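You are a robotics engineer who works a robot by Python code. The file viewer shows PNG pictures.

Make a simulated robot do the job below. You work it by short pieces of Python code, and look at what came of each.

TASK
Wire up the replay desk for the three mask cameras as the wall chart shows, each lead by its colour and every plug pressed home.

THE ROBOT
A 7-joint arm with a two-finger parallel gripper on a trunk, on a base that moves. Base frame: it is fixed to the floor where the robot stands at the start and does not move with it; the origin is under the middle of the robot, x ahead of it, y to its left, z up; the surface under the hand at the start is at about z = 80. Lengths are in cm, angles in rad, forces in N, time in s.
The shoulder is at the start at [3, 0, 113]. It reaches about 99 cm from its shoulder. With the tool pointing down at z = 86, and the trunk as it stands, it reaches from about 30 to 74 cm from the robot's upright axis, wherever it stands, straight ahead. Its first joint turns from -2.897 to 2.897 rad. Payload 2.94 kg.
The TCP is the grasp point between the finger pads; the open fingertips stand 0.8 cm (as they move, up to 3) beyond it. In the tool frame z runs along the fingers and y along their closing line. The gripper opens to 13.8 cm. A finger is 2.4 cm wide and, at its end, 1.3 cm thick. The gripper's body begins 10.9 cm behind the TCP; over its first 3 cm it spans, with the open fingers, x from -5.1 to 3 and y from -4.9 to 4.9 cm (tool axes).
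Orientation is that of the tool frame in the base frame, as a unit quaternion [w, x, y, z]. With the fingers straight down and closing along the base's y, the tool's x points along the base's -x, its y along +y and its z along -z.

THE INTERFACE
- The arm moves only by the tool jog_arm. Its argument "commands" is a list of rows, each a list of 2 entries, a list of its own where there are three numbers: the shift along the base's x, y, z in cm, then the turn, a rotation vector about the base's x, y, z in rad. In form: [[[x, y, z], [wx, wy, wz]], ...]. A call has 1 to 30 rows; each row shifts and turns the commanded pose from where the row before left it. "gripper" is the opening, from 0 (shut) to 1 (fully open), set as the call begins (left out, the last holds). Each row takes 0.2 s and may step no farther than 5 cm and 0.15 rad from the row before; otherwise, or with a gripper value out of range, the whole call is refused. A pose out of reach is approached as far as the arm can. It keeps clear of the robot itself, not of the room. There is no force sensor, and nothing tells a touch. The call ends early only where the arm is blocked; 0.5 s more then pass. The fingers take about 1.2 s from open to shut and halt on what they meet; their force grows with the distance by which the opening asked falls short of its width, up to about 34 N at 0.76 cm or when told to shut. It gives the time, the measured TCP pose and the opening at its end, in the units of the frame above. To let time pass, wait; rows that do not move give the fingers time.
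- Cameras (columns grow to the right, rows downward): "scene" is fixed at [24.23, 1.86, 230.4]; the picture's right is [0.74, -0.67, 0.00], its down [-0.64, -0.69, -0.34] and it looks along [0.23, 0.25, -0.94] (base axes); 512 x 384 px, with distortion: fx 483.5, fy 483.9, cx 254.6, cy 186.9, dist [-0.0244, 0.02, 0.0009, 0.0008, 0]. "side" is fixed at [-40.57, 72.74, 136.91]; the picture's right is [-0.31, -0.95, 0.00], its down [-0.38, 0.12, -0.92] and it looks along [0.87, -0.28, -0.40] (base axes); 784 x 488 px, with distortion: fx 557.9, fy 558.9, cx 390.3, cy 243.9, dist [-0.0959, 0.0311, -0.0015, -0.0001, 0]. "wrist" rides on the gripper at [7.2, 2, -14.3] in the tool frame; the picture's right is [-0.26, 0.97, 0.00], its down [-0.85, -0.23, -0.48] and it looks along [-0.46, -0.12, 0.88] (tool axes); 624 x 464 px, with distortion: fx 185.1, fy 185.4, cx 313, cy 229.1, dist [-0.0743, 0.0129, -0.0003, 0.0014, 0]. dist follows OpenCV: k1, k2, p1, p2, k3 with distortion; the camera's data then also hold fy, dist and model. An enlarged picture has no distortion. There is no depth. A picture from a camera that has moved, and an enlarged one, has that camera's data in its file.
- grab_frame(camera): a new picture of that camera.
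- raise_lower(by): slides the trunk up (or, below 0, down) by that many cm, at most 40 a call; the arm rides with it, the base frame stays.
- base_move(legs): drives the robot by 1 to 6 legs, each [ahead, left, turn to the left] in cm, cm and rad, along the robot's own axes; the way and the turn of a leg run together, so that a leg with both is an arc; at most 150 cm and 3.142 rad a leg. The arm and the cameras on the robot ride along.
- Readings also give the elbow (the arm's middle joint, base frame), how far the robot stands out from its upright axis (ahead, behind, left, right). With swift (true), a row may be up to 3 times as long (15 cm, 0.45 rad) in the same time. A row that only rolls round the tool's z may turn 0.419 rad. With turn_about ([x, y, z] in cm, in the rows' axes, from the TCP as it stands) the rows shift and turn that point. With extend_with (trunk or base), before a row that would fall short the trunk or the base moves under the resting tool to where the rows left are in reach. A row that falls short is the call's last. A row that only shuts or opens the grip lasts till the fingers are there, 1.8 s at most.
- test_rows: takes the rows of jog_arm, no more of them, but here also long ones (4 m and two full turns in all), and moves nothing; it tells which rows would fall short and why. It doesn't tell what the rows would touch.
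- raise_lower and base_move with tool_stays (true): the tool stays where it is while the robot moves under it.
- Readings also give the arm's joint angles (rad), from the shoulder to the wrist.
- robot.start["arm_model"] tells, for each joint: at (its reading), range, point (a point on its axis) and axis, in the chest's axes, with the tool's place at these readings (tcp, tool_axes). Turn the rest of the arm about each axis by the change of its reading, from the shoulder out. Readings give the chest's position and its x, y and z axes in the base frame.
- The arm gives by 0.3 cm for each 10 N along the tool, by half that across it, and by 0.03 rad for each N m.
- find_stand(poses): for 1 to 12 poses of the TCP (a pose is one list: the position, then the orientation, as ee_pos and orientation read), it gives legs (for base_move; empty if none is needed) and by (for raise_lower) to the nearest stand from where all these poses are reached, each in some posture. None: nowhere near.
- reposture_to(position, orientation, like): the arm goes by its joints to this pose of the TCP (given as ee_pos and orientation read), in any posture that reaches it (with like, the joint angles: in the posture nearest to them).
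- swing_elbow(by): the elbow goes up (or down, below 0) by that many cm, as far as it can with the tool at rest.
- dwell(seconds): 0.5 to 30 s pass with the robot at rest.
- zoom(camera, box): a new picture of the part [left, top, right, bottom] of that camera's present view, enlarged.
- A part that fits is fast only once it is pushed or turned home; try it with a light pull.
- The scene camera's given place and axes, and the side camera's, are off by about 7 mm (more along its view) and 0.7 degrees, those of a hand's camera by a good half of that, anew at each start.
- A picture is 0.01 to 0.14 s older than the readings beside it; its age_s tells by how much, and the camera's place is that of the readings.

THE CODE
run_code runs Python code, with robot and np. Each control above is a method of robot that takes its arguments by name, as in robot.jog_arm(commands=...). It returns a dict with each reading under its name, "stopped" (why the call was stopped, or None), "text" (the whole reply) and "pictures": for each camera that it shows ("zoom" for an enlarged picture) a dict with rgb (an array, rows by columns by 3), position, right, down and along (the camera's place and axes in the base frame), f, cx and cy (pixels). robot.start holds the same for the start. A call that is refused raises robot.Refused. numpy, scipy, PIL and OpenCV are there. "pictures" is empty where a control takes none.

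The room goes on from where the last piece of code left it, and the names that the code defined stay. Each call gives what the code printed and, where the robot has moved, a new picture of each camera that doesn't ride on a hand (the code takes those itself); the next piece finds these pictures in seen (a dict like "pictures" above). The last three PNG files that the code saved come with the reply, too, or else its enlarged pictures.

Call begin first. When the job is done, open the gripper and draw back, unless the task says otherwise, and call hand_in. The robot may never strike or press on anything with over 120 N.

Request:
begin()

```text
The code runs in /workdir/runs/start0.
time: 0.0
ee_pos: [37.7, 21.16, 107.62]
orientation: [0.0, 0.0, 1.0, 0.0]
width: 13.83
joint angles: [-0.154, 0.143, 0.431, 1.925, -0.068, 1.086, 0.613]
elbow: [10.7, 2.92, 148.39]
trunk travel left (down, up): [-35.0, 10.4]
robot x, y, heading: [0.46, -0.18, 0.003]
stands out: [42.8, 28.3, 30.5, 28.3]
chest position: [-0.03, -0.05, 113.0]
chest axes: [[1.0, 0.0, 0.0], [0.0, 1.0, 0.0], [0.0, 0.0, 1.0]]
at 0 s; pictures: scene, side
```

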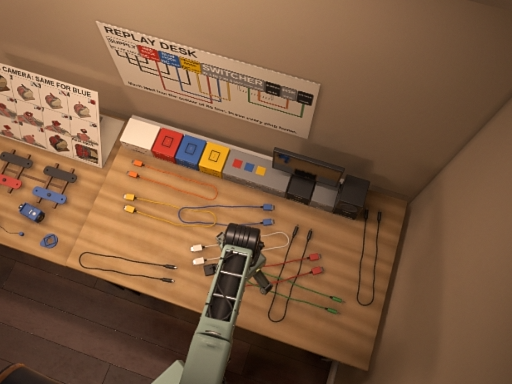

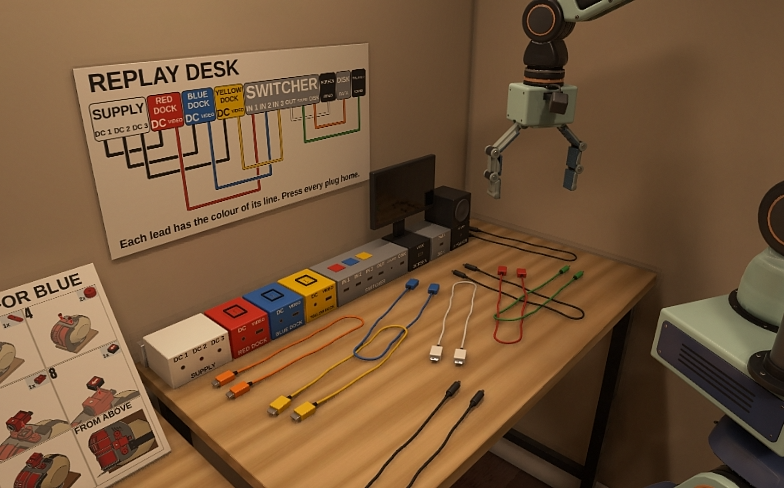

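```python
from PIL import Image
import cv2, json
def save(p,name,scale=1):
    im=Image.fromarray(np.array(p['rgb']).astype(np.uint8))
    if scale!=1: im=im.resize((int(im.width*scale),int(im.height*scale)),Image.LANCZOS)
    im.save(name)
print(robot.start.keys())
print(robot.start['arm_model'])
z=robot.zoom(camera='side',box=[70,30,390,270]); save(z['pictures']['zoom'],'a.png')
print({k:(v if k!='rgb' else v.shape) for k,v in z['pictures']['zoom'].items()})
z=robot.zoom(camera='side',box=[130,260,350,400]); save(z['pictures']['zoom'],'b.png')
z=robot.zoom(camera='side',box=[310,190,490,310]); save(z['pictures']['zoom'],'c.png')
```

```text
dict_keys(['stopped', 'text', 'time', 'ee_pos', 'orientation', 'width', 'joint angles', 'elbow', 'trunk travel left (down, up)', 'robot x, y, heading', 'stands out', 'chest position', 'chest axes', 'pictures', 'arm_model'])
{'at': [-0.15359, 0.14382, 0.43092, 1.92527, -0.06789, 1.08629, 0.61226], 'range': [[-2.86234, 2.86234], [-1.46608, 2.05949], [-2.56563, 2.56563], [0.03491, 2.56563], [-2.86234, 2.86234], [-2.00713, 2.00713], [-3.00197, 3.00197]], 'point': [[3.0, 0.0, -14.0], [3.0, 0.0, 0.0], [4.53, 0.24, 10.69], [10.92, 2.67, 35.18], [20.47, 9.09, 32.99], [37.7, 21.2, 21.9], [37.7, 21.2, 14.9]], 'axis': [[0.0, 0.0, -1.0], [-0.153, 0.9882, 0.0], [0.1417, 0.0219, 0.9897], [-0.5476, 0.8346, 0.0599], [0.7242, 0.5086, -0.4657], [-0.5748, 0.8183, -0.0001], [0.0001, 0.0, -1.0]], 'slides': [False, False, False, False, False, False, False], 'tcp': [37.71, 21.2, -5.3], 'tool_axes': [[-1.0, 0.0, -0.0001], [0.0, 1.0, 0.0], [0.0001, 0.0, -1.0]]}
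{'position': array([-40.57,  72.74, 136.91]), 'right': array([-0.3096, -0.9509,  0.    ]), 'down': array([-0.3823,  0.1245, -0.9156]), 'along': array([ 0.8706, -0.2835, -0.4021]), 'f': 1093.9, 'cx': 719.2, 'cy': 435.0, 'age_s': 0.095, 'rgb': (488, 784, 3)}
at 0 s; pictures: a.png, b.png, c.png
```

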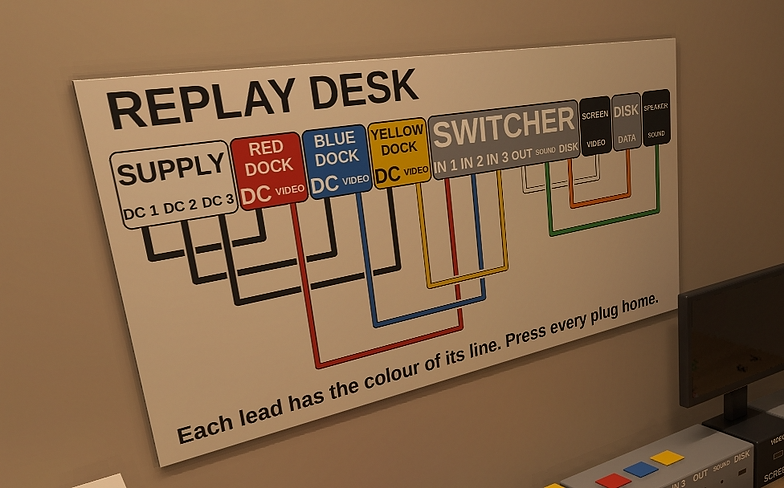

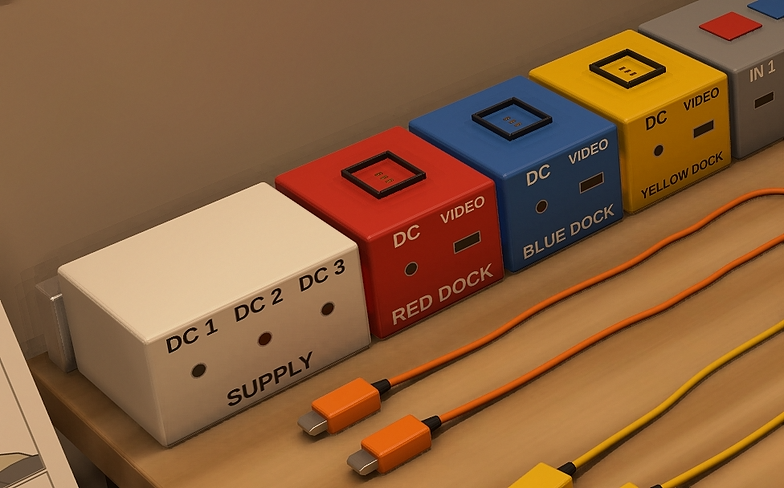

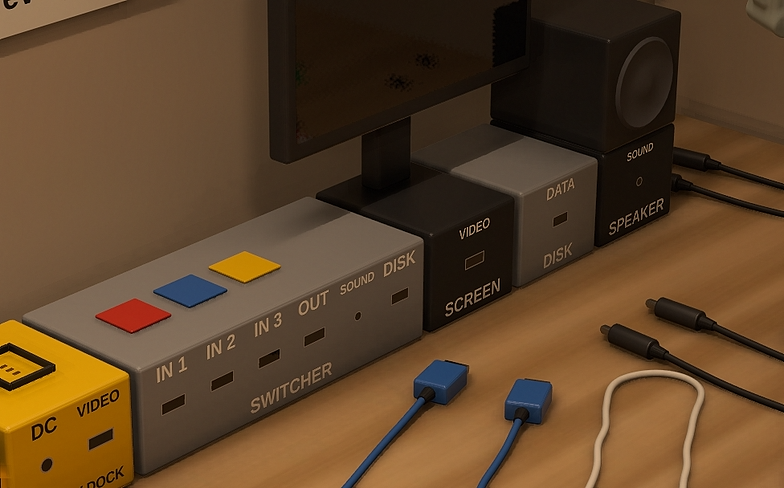

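```python
z=robot.zoom(camera='side',box=[230,60,380,190]); save(z['pictures']['zoom'],'a.png')
z=robot.zoom(camera='scene',box=[60,110,250,300]); save(z['pictures']['zoom'],'b.png',2)
z=robot.zoom(camera='scene',box=[220,140,410,330]); save(z['pictures']['zoom'],'c.png',2)
print(robot.start['pictures'].keys())
for k,p in robot.start['pictures'].items(): print(k,{a:(v if a!='rgb' else v.shape) for a,v in p.items()})
```

```text
dict_keys(['scene', 'wrist', 'side'])
scene {'position': array([ 24.23,   1.86, 230.4 ]), 'right': array([ 0.7381, -0.6747,  0.    ]), 'down': array([-0.6352, -0.6949, -0.337 ]), 'along': array([ 0.2274,  0.2487, -0.9415]), 'f': 483.5, 'cx': 254.6, 'cy': 186.9, 'fy': 483.9, 'dist': array([-0.0244,  0.02  ,  0.0009,  0.0008,  0.    ]), 'model': 'radial', 'age_s': 0.072, 'rgb': (384, 512, 3)}
wrist {'position': array([ 30.32,  23.28, 122.07]), 'right': array([ 0.262 ,  0.9651, -0.    ]), 'down': array([ 0.8487, -0.2304,  0.476 ]), 'along': array([ 0.4594, -0.1247, -0.8794]), 'f': 185.1, 'cx': 313.0, 'cy': 229.1, 'fy': 185.4, 'dist': array([-0.0743,  0.0129, -0.0003,  0.0014,  0.    ]), 'model': 'radial', 'age_s': 0.035, 'rgb': (464, 624, 3)}
side {'position': array([-40.57,  72.74, 136.91]), 'right': array([-0.3096, -0.9509,  0.    ]), 'down': array([-0.3823,  0.1245, -0.9156]), 'along': array([ 0.8706, -0.2835, -0.4021]), 'f': 557.9, 'cx': 390.3, 'cy': 243.9, 'fy': 558.9, 'dist': array([-0.0959,  0.0311, -0.0015, -0.0001,  0.    ]), 'model': 'radial', 'age_s': 0.095, 'rgb': (488, 784, 3)}
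at 0 s; pictures: a.png, b.png, c.png
```

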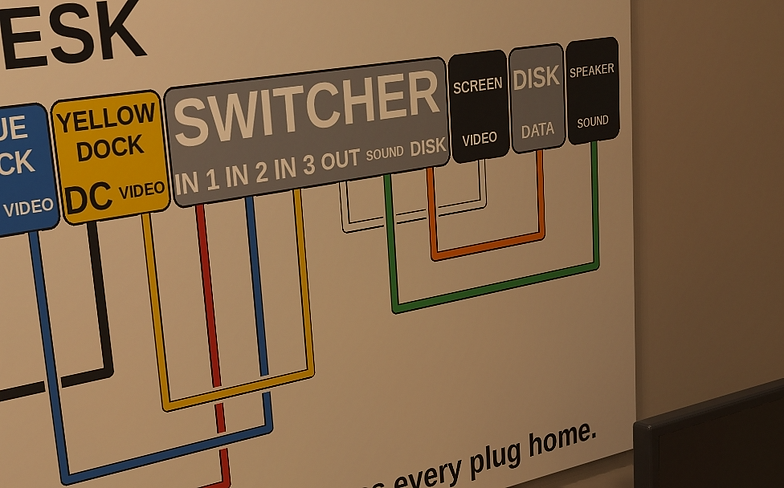

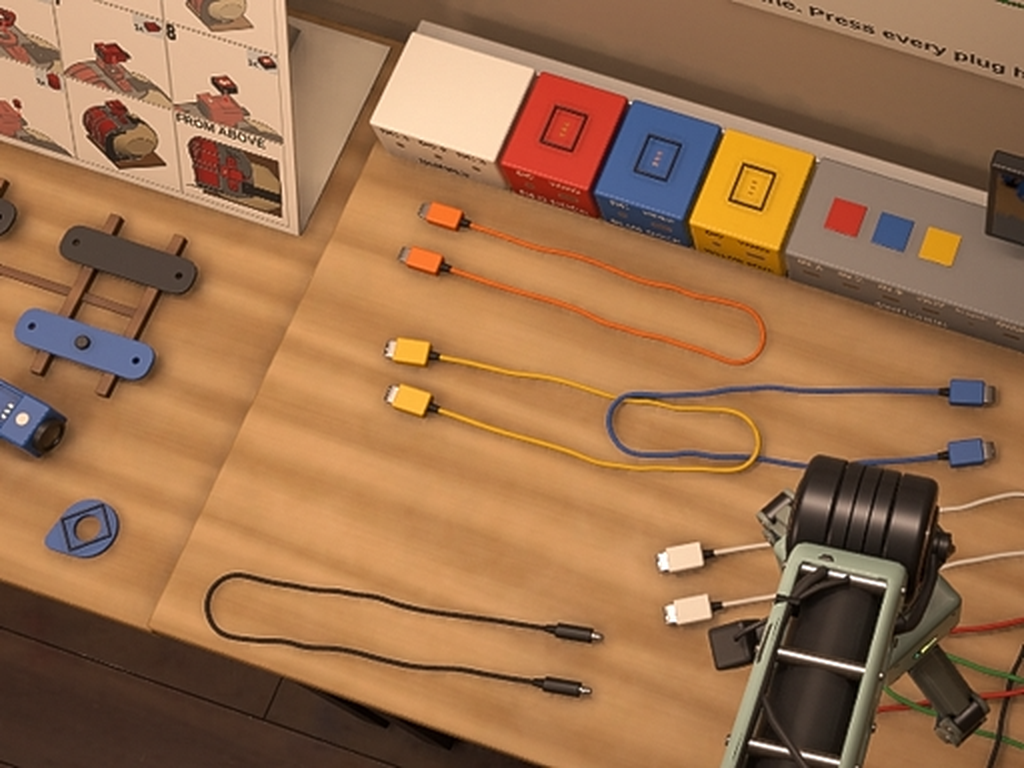

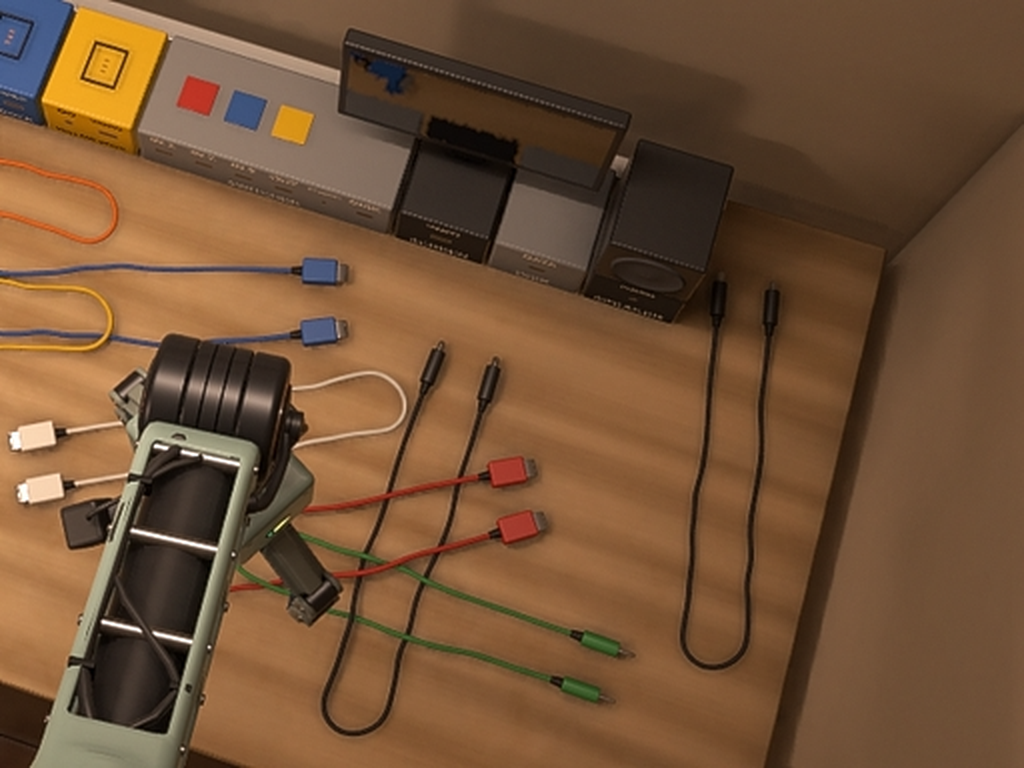

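```python
from scipy.spatial.transform import Rotation as Rot
import time as _t
np.set_printoptions(precision=3,suppress=True)
def camK(p):
    return np.array([[p['f'],0,p['cx']],[0,p.get('fy',p['f']),p['cy']],[0,0,1.]]), np.array(p.get('dist',np.zeros(5)),float)
def camR(p):
    R=np.array([p['right'],p['down'],p['along']],float).T
    u,s,vt=np.linalg.svd(R); return u@vt
def ray(p,uv):
    K,d=camK(p)
    n=cv2.undistortPointsIter(np.array(uv,float).reshape(-1,1,2),K,d,None,None,(3,100,1e-10)).reshape(-1,2)
    v=np.c_[n,np.ones(len(n))]@camR(p).T
    v/=np.linalg.norm(v,axis=1)[:,None]
    return v
def onz(p,uv,z):
    v=ray(p,uv); o=np.array(p['position'])
    r=o+v*((z-o[2])/v[:,2])[:,None]
    return r[0] if np.ndim(uv)==1 else r
def proj(p,X):
    K,d=camK(p); X=np.array(X,float)
    c=(X.reshape(-1,3)-p['position'])@camR(p)
    r=cv2.projectPoints(c,np.zeros(3),np.zeros(3),K,d)[0].reshape(-1,2)
    return r[0] if X.ndim==1 else r
def tri(obs):
    A=np.zeros((3,3));b=np.zeros(3)
    for p,uv in obs:
        v=ray(p,uv)[0];M=np.eye(3)-np.outer(v,v);A+=M;b+=M@p['position']
    X=np.linalg.solve(A,b)
    return X,[np.round(proj(p,X)-uv,1) for p,uv in obs]
S0=robot.start['pictures']
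save(S0['wrist'],'a.png',2)
sc=S0['scene'];sd=S0['side']
for n,uv in dict(deskFR=(365,371),deskFL=(88,268),deskBR=(407,201),supplyFLbottom=(128,149)).items():
    print(n,onz(sc,uv,80))
print(tri([(sc,(121,141)),(sd,(169,355))]))
```

```text
deskFR [ 45.88  -22.139  80.   ]
deskFL [ 3.943 56.905 80.   ]
deskBR [94.093  4.316 80.   ]
supplyFLbottom [37.963 80.827 80.   ]
(array([37.698, 82.63 , 86.156]), [array([-1.5, -2.9]), array([6.4, 2.5])])
at 0 s; pictures: a.png
```

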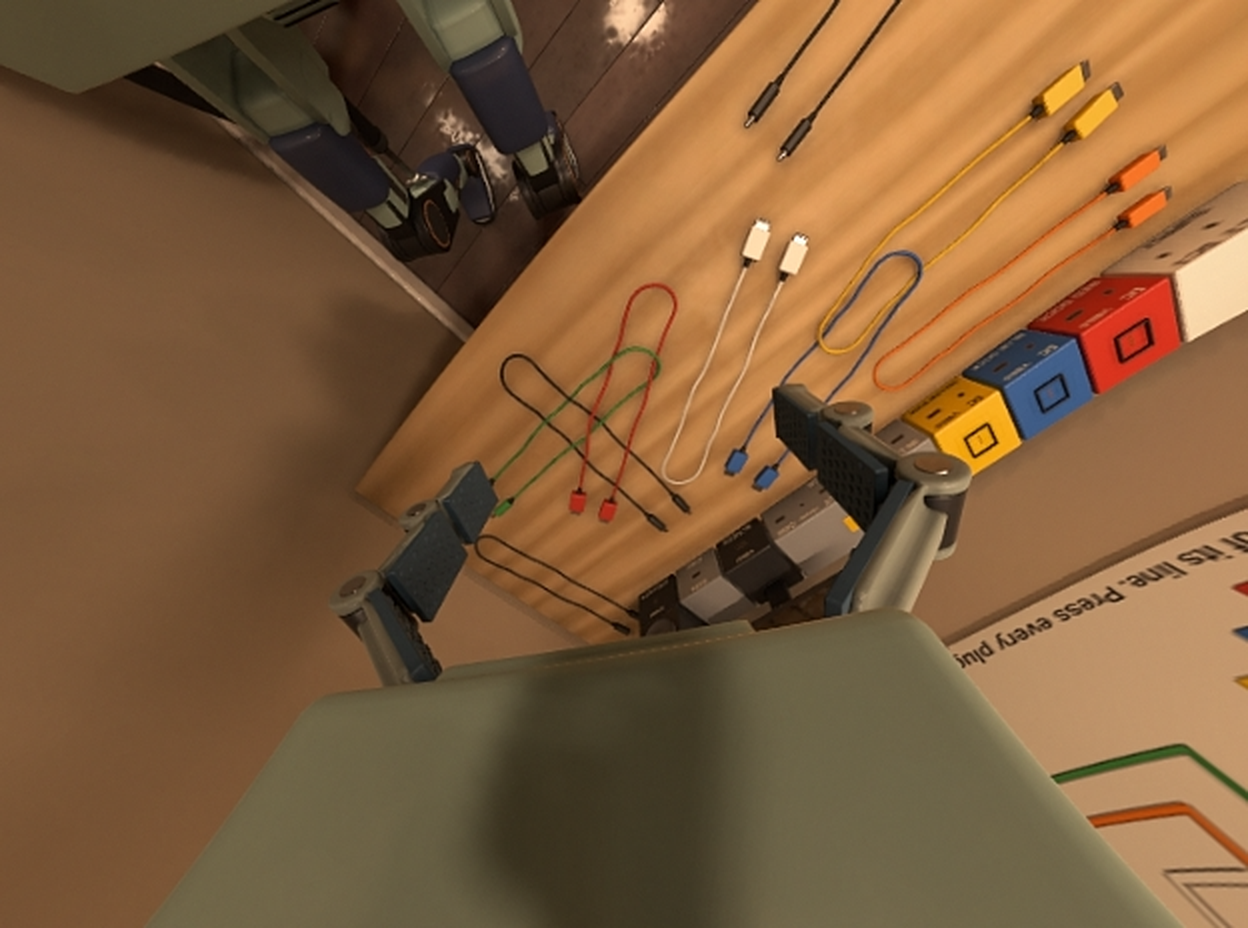

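```python
TH=np.radians(28.0)
def setframe(th):
    global TH,U,V,D
    TH=th;U=np.array([np.cos(TH),np.sin(TH),0]);V=np.array([-np.sin(TH),np.cos(TH),0]);D=np.array([U,V,[0,0,1.]]).T
setframe(TH)
def W(d): return np.array(d,float)@D.T
def Dk(w): return np.array(w,float)@D
def rect(pics,u0,u1,v0,v1,z,s,grid=5):
    # top view: up = +u, left = +v
    if isinstance(pics,dict): pics=[pics]
    us=np.arange(u1,u0,-1/s);vs=np.arange(v1,v0,-1/s)
    uu,vv=np.meshgrid(us,vs,indexing='ij')
    X=W(np.stack([uu,vv,np.full_like(uu,z)],-1).reshape(-1,3))
    out=np.zeros(uu.shape+(3,),np.uint8)
    for p in pics:
        K,d=camK(p); c=(X-p['position'])@camR(p); x=c[:,0]/c[:,2];y=c[:,1]/c[:,2];r2=x*x+y*y
        f=1+d[0]*r2+d[1]*r2*r2
        xd=x*f+2*d[2]*x*y+d[3]*(r2+2*x*x);yd=y*f+d[2]*(r2+2*y*y)+2*d[3]*x*y
        mx=(K[0,0]*xd+K[0,2]).reshape(uu.shape).astype(np.float32);my=(K[1,1]*yd+K[1,2]).reshape(uu.shape).astype(np.float32)
        im=cv2.remap(np.ascontiguousarray(p['rgb']),mx,my,cv2.INTER_CUBIC)
        h,w=p['rgb'].shape[:2]
        m=(mx>=1)&(my>=1)&(mx<w-2)&(my<h-2)&(c[:,2].reshape(uu.shape)>0)
        out[m]=im[m]
    if grid:
        o2=out.copy()
        for u in np.arange(np.ceil(u0/grid)*grid,u1,grid):
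            y=int(round((u1-u)*s));cv2.line(o2,(0,y),(out.shape[1],y),(255,255,255),1)
        for v in np.arange(np.ceil(v0/grid)*grid,v1,grid):
            x=int(round((v1-v)*s));cv2.line(o2,(x,0),(x,out.shape[0]),(255,255,255),1)
        out=cv2.addWeighted(out,0.8,o2,0.2,0)
        for u in np.arange(np.ceil(u0/grid)*grid,u1,grid):
            y=int(round((u1-u)*s));cv2.putText(out,'%g'%u,(2,y+4),0,0.4,(0,255,255),1,cv2.LINE_AA)
        for v in np.arange(np.ceil(v0/grid)*grid,v1,grid):
            x=int(round((v1-v)*s));cv2.putText(out,'%g'%v,(x-8,out.shape[0]-4),0,0.4,(0,255,255),1,cv2.LINE_AA)
    return out
def sv(a,name): Image.fromarray(np.ascontiguousarray(a)).save(name)
def deskmap(name='map.png',z=80.3):
    ps=[robot.grab_frame(camera='scene')['pictures']['scene']]
    for box in ([60,100,240,235],[60,200,240,335],[230,130,410,265],[220,240,400,375]):
        ps.append(robot.zoom(camera='scene',box=box)['pictures']['zoom'])
    sv(rect(ps,25,90,-45,60,z,13),name)
deskmap()
print(robot.start['text'])
```

```text
time: 0.0
ee_pos: [37.7, 21.16, 107.62]
orientation: [0.0, 0.0, 1.0, 0.0]
width: 13.83
joint angles: [-0.154, 0.143, 0.431, 1.925, -0.068, 1.086, 0.613]
elbow: [10.7, 2.92, 148.39]
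trunk travel left (down, up): [-35.0, 10.4]
robot x, y, heading: [0.46, -0.18, 0.003]
stands out: [42.8, 28.3, 30.5, 28.3]
chest position: [-0.03, -0.05, 113.0]
chest axes: [[1.0, 0.0, 0.0], [0.0, 1.0, 0.0], [0.0, 0.0, 1.0]]
at 0 s; pictures: map.png
```

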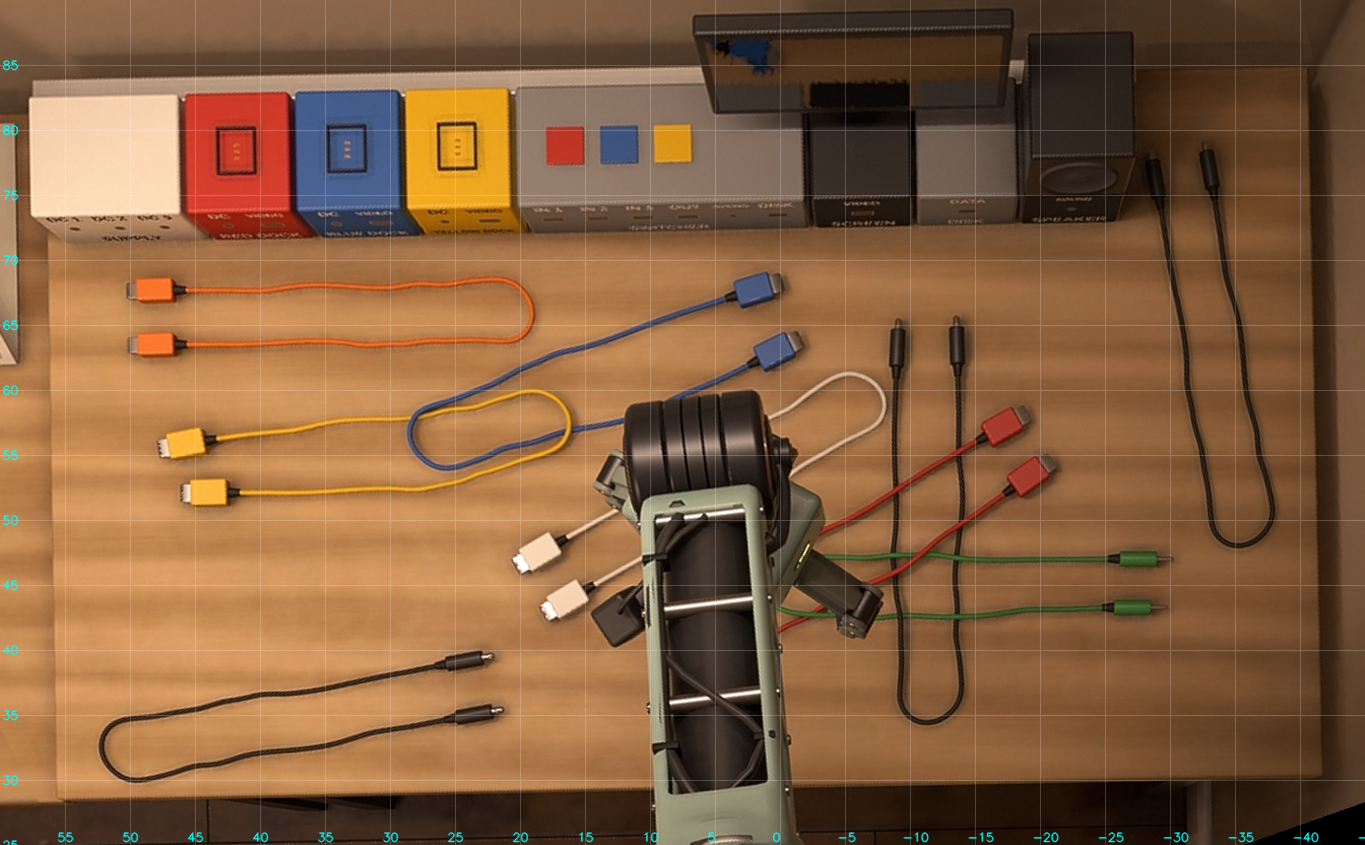

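```python
setframe(np.radians(29.0))
R0=np.diag([-1.,1,-1])
def ori(yaw=0,tilt=0,roll=0):
    # degrees; yaw relative to the desk's u axis; tilt>0: fingers point forward-down; roll about the forward axis
    return (Rot.from_euler('z',TH+np.radians(yaw))*Rot.from_euler('x',np.radians(roll))*Rot.from_euler('y',-np.radians(tilt))).as_matrix()@R0
def q2R(q): return Rot.from_quat([q[1],q[2],q[3],q[0]]).as_matrix()
def R2q(R):
    q=Rot.from_matrix(R).as_quat(); return [float(q[3]),float(q[0]),float(q[1]),float(q[2])]
ST={'r':robot.start}
def upd(r):
    ST['r']=r
    if r.get('stopped'): print('STOPPED:',r['stopped'])
    return r
def pose(r=None):
    r=r or ST['r']; return np.array(r['ee_pos'],float),q2R(r['orientation'])
def ypr(R):
    M=D.T@R@R0
    a=Rot.from_matrix(M).as_euler('ZXY',degrees=True)
    return np.array([a[0],-a[2],a[1]])
def status(r=None):
    r=r or ST['r'];p,R=pose(r)
    print('t=%.1f desk'%r['time'],Dk(p),'yaw/tilt/roll',np.round(ypr(R),2),'w',r['width'],'q',r['joint angles'],'elbow',np.round(Dk(r['elbow']),0))
def mkrows(p0,Ra,p1,Rb,step=4.0,rstep=0.13,nmin=1):
    dv=Rot.from_matrix(Rb@Ra.T).as_rotvec();dp=p1-p0
    n=int(max(nmin,np.ceil(np.linalg.norm(dp)/step),np.ceil(np.linalg.norm(dv)/rstep)))
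    return [[(dp/n).tolist(),(dv/n).tolist()] for _ in range(n)]
def jog(rows,**kw):
    for i in range(0,len(rows),30):
        r=upd(robot.jog_arm(commands=rows[i:i+30],**kw))
        if r.get('stopped'): break
    return r
def go(d,R=None,step=4.0,rstep=0.13,**kw):
    p0,Ra=pose()
    if R is None: R=Ra
    return jog(mkrows(p0,Ra,W(d),R,step,rstep),**kw)
def grip(w_cm,n=1):
    return upd(robot.jog_arm(commands=[[[0,0,0],[0,0,0]]]*n,gripper=float(np.clip(w_cm/13.8,0,1))))
r=go([52,5,100],ori(0,15)); status(); print(r['text']); print(r['pictures'].keys())
f=robot.grab_frame(camera='wrist'); print(f['text']); save(f['pictures']['wrist'],'a.png',2)
```

```text
t=1.5 desk [ 52.049   5.06  100.09 ] yaw/tilt/roll [-0.04 15.05 -0.09] w 13.83 q [-0.257, 0.332, 0.471, 1.972, -0.33, 0.637, 0.422] elbow [ 17.  -4. 146.]
time: 1.5
ee_pos: [43.07, 29.66, 100.09]
orientation: [0.127, -0.248, 0.96, 0.032]
width: 13.83
joint angles: [-0.257, 0.332, 0.471, 1.972, -0.33, 0.637, 0.422]
elbow: [16.93, 5.07, 146.1]
joints allow a turn about the tool's z of: [3.665, -4.014]
trunk travel left (down, up): [-35.0, 10.4]
robot x, y, heading: [0.46, -0.18, 0.003]
stands out: [48.2, 28.3, 37.5, 28.3]
chest position: [-0.04, -0.06, 113.0]
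chest axes: [[1.0, 0.0, 0.0001], [0.0, 1.0, 0.0002], [-0.0001, -0.0002, 1.0]]
dict_keys([])
taken
at 2 s; pictures: scene, side, a.png
```

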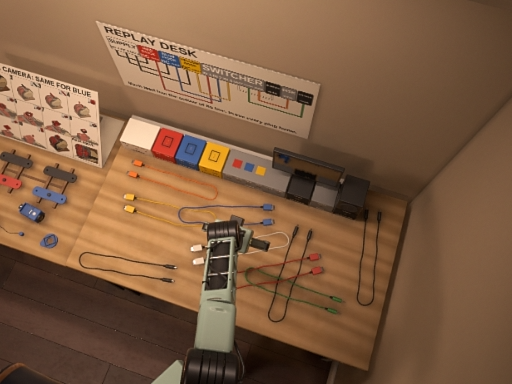

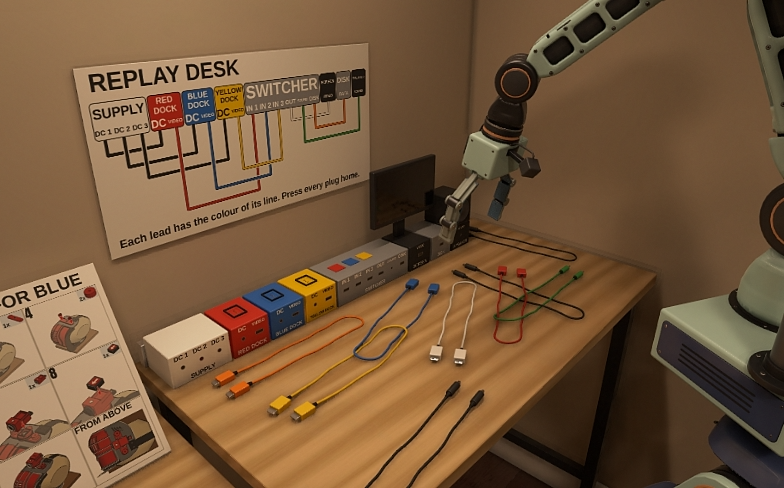

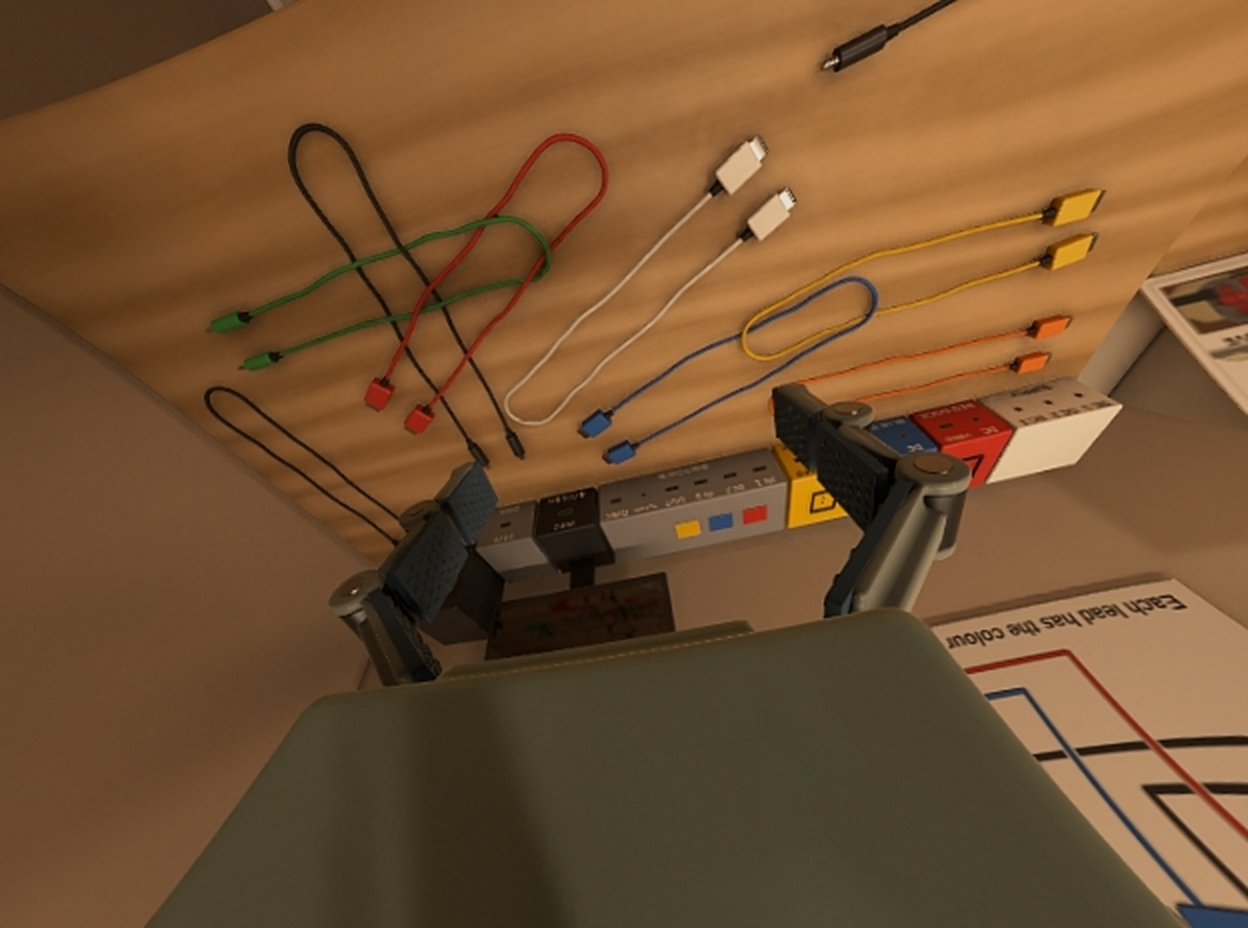

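```python
def wz(box): return robot.zoom(camera='wrist',box=[int(round(b)) for b in box])['pictures']['zoom']
def wzat(X,half=52,cam='wrist'):
    p=robot.grab_frame(camera=cam)['pictures'][cam]
    c=proj(p,X); h,w=p['rgb'].shape[:2]; hh=half*h/w
    c=np.clip(c,[half,hh],[w-half,h-hh])
    return robot.zoom(camera=cam,box=[int(round(b)) for b in (c[0]-half,c[1]-hh,c[0]+half,c[1]+hh)])['pictures']['zoom']
def sflip(p,name,s=2):
    a=np.array(p['rgb'])[::-1,::-1]; sv(cv2.resize(a,None,fx=s,fy=s,interpolation=cv2.INTER_CUBIC),name)
a=wz([150,80,300,190]); sflip(a,'a.png'); print({k:(v if k!='rgb' else v.shape) for k,v in a.items()})
a=wz([350,120,454,197]); sflip(a,'b.png')
a=wz([320,55,424,132]); sflip(a,'c.png')
```

```text
{'position': array([ 32.51,  26.28, 111.87]), 'right': array([-0.248,  0.966,  0.067]), 'down': array([0.721, 0.138, 0.679]), 'along': array([ 0.647,  0.217, -0.731]), 'f': 680.6, 'cx': 666.9, 'cy': 602.3, 'age_s': 0.03, 'rgb': (458, 624, 3)}
at 2 s; pictures: a.png, b.png, c.png
```

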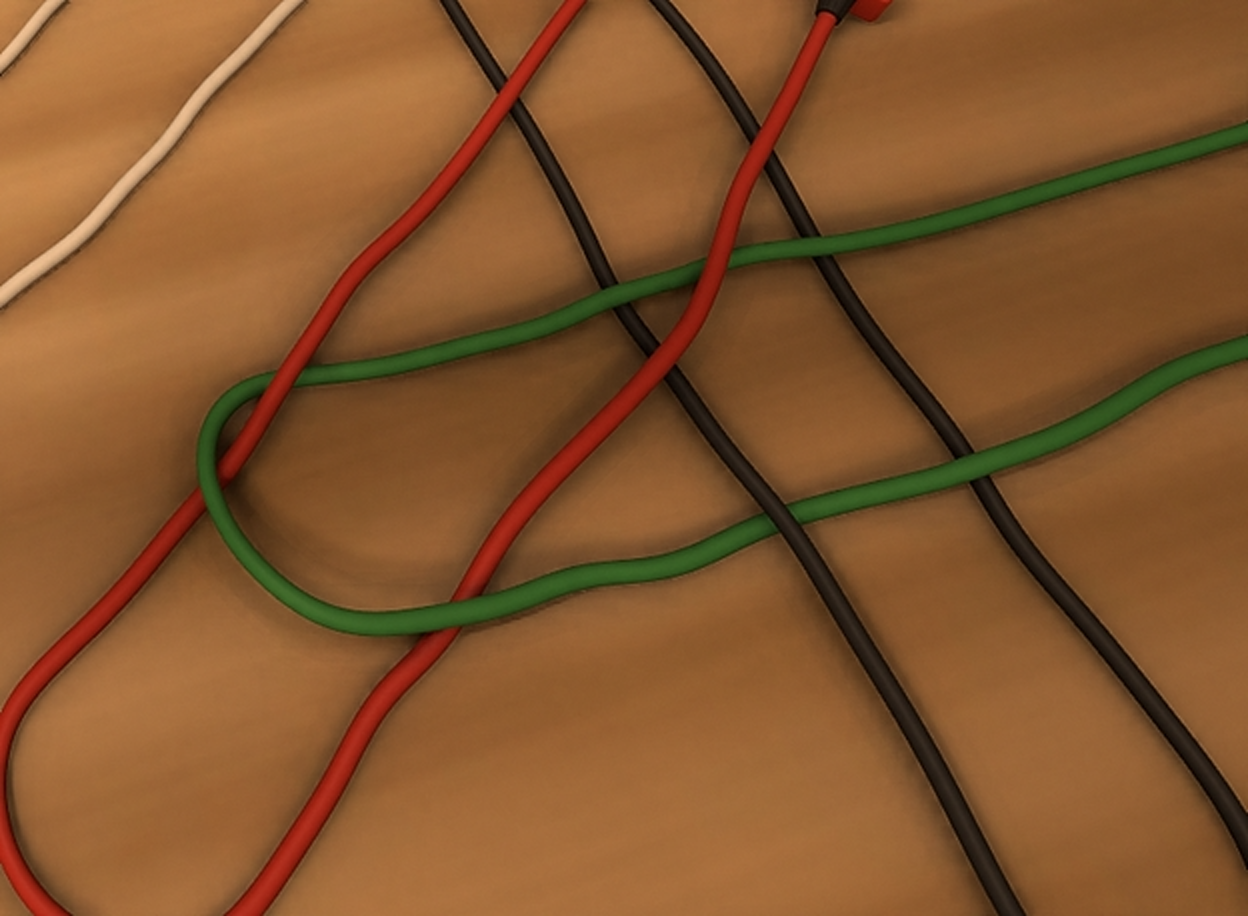

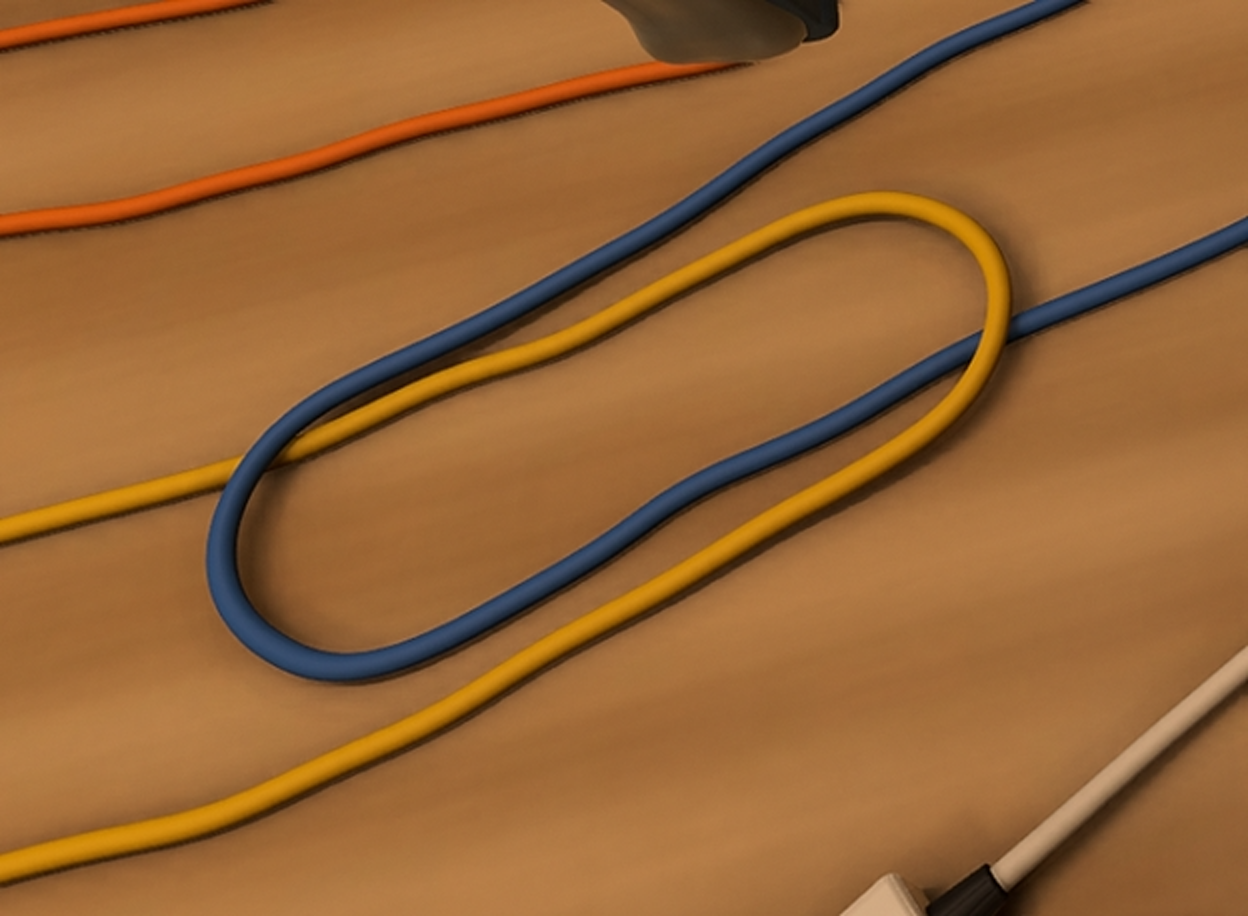

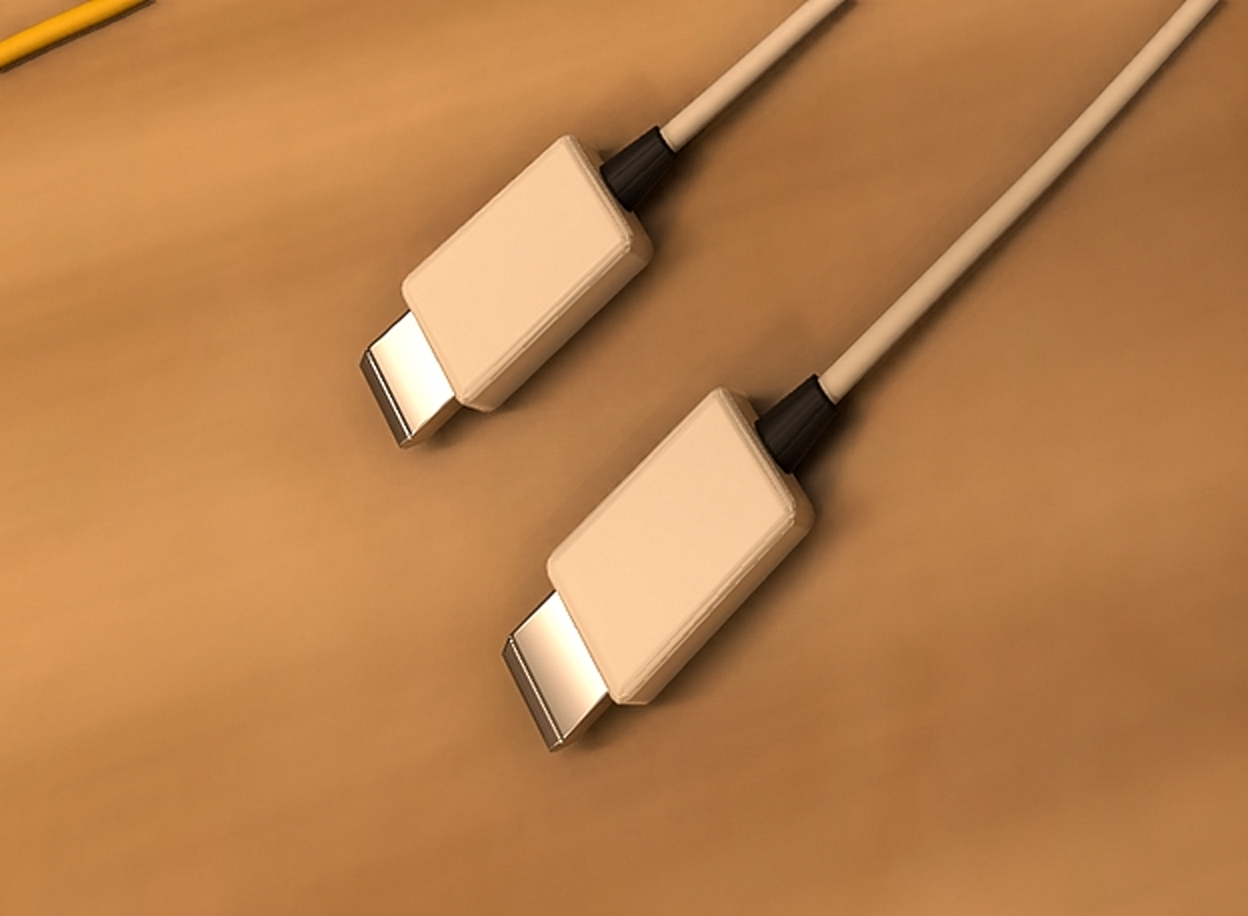

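```python
FD={}
ims=[];ims2=[]
p,R=pose()
for w in (6,3.5,2.0,0):
    grip(w); 
    a=wzat(p+R[:,2]*0.0,half=66,cam='side'); b=wzat(p+R[:,2]*0.0,half=78)
    FD[w]=(ST['r'],a,b); print(w,ST['r']['width'])
    ia=np.array(a['rgb']).copy(); ib=np.array(b['rgb']).copy()
    pp,RR=pose()
    for im,c in ((ia,a),(ib,b)):
        for k in range(4):
            q=proj(c,pp+RR[:,2]*k); cv2.circle(im,tuple(int(x) for x in np.round(q)),2,(0,255,0),-1)
    ims.append(ia);ims2.append(ib[::-1,::-1])
def tile(ims,n=2):
    h=max(i.shape[0] for i in ims);w=max(i.shape[1] for i in ims)
    rows=int(np.ceil(len(ims)/n));o=np.zeros((h*rows,w*n,3),np.uint8)
    for k,i in enumerate(ims): o[(k//n)*h:(k//n)*h+i.shape[0],(k%n)*w:(k%n)*w+i.shape[1]]=i
    return o
sv(tile(ims),'a.png');sv(tile(ims2),'b.png')
```

```text
6 6.0
3.5 3.47
2.0 1.98
0 0.03
at 4 s; pictures: scene, side, a.png, b.png
```

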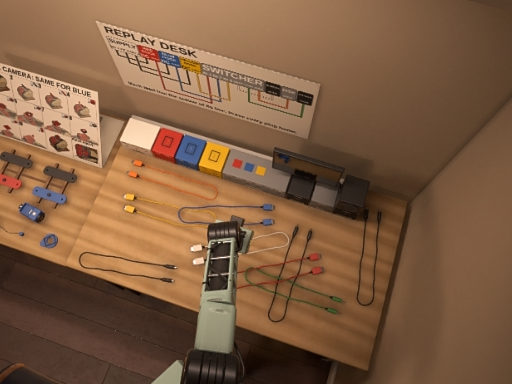

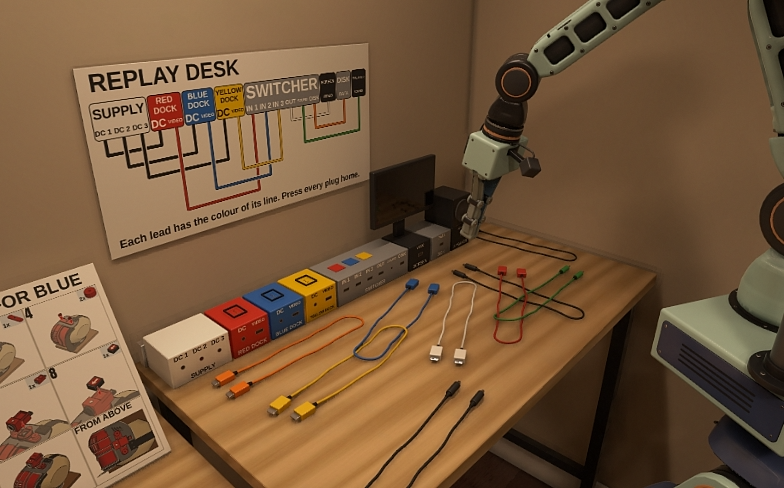

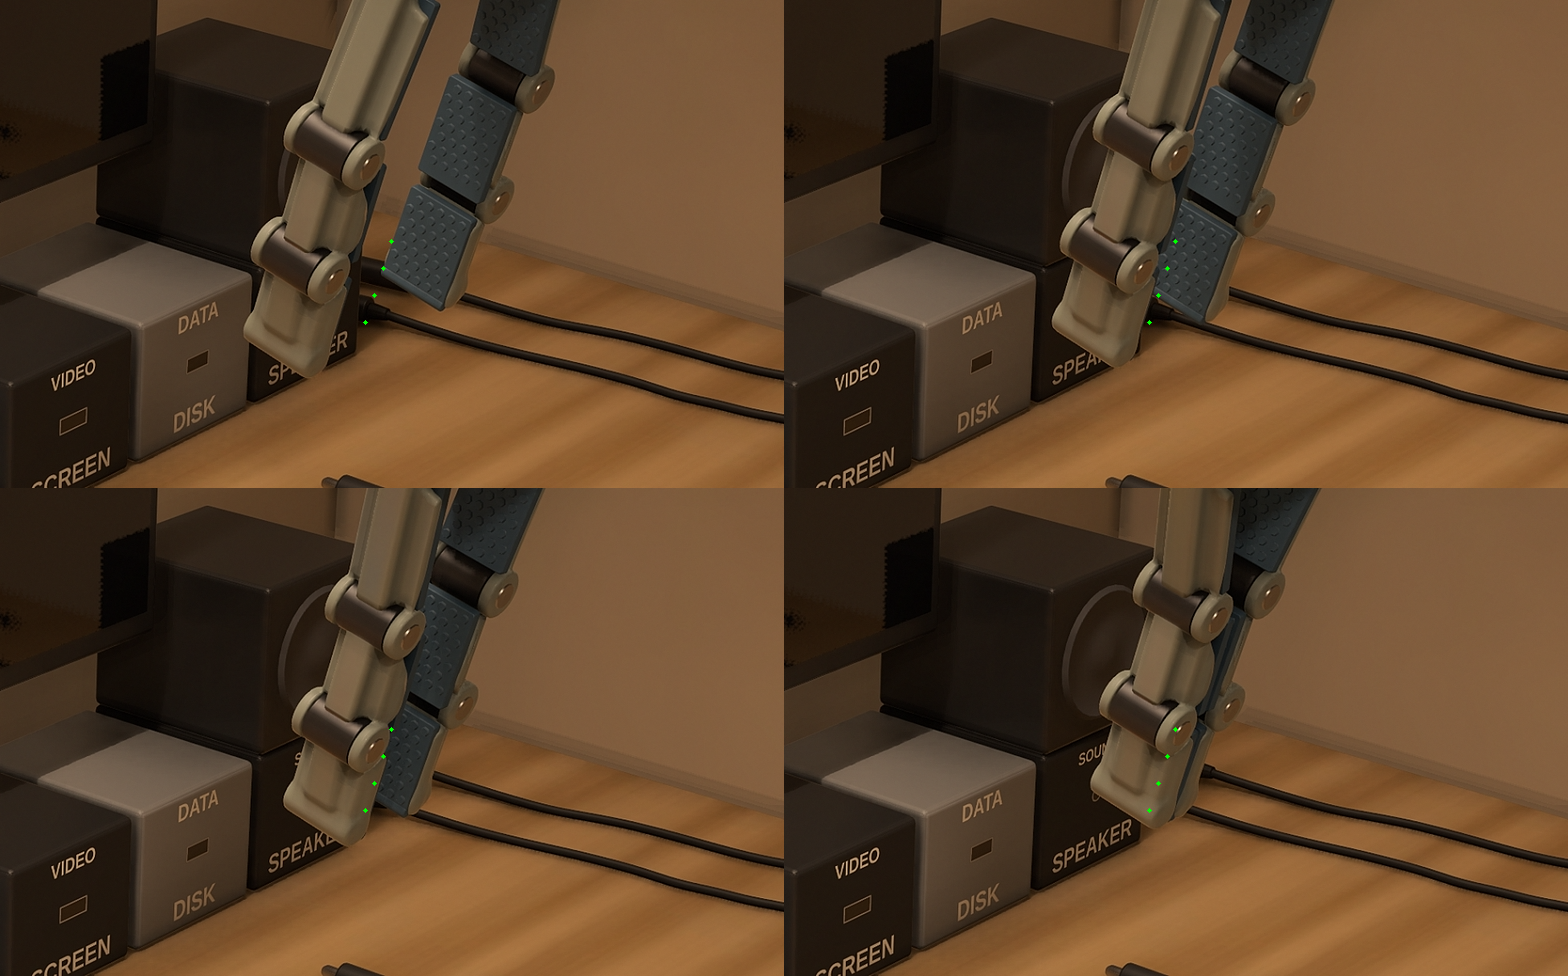

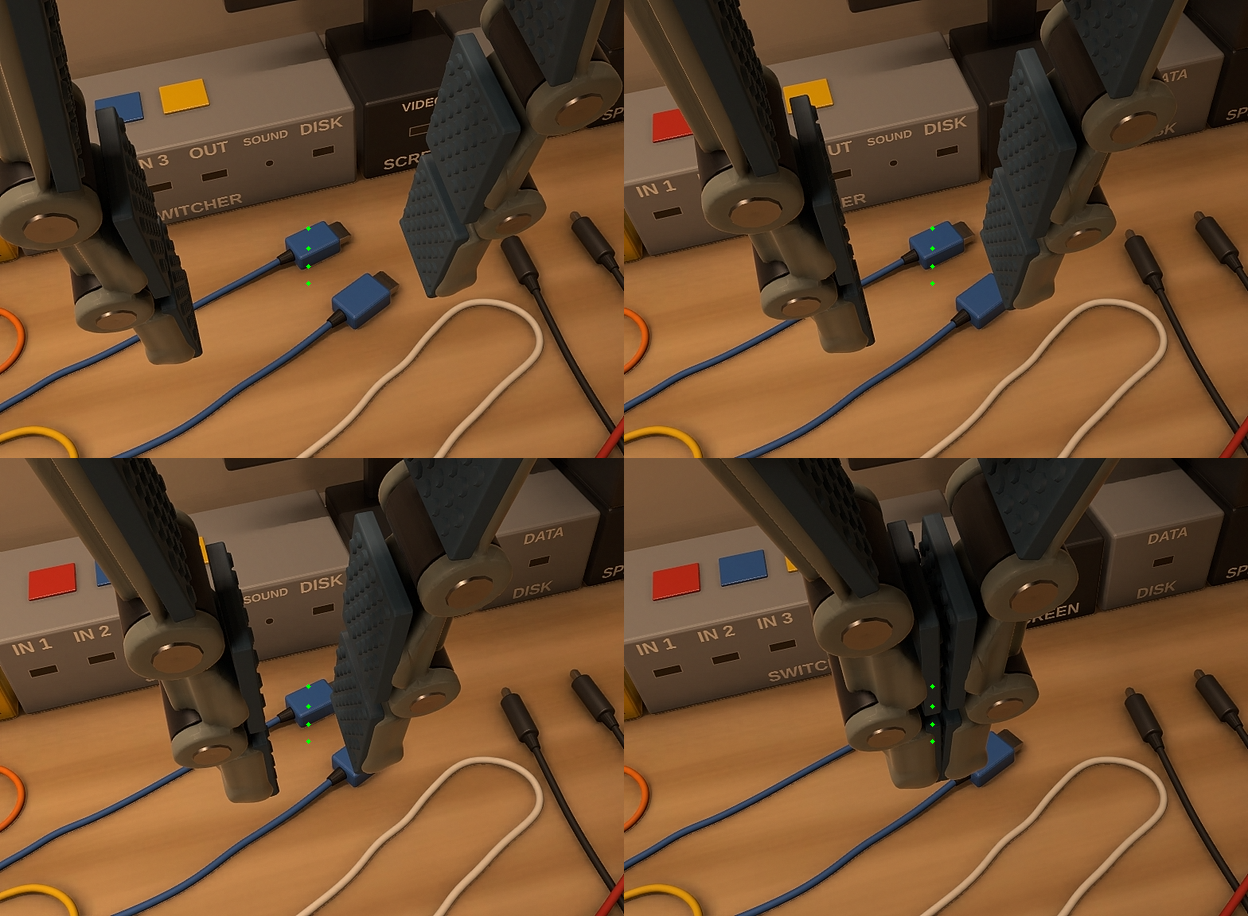

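```python
grip(13.8)
go([62,9,90],ori(0,35)); status()
a=wzat(W([71.8,9,83.3]),half=90); sflip(a,'a.png')
a=wzat(W([71.8,4,83.3]),half=45); sflip(a,'b.png')
print(a['right'].tolist(),a['position'].tolist())
```

```text
t=7.2 desk [62.02   9.104 89.85 ] yaw/tilt/roll [ 0.21 34.82  0.2 ] w 13.8 q [-1.019, 0.654, -0.344, 1.967, -0.78, -0.059, 1.089] elbow [ 24.   9. 140.]
[-0.2833, 0.9468, 0.153] [36.39, 32.82, 97.39]
at 7 s; pictures: scene, side, a.png, b.png
```

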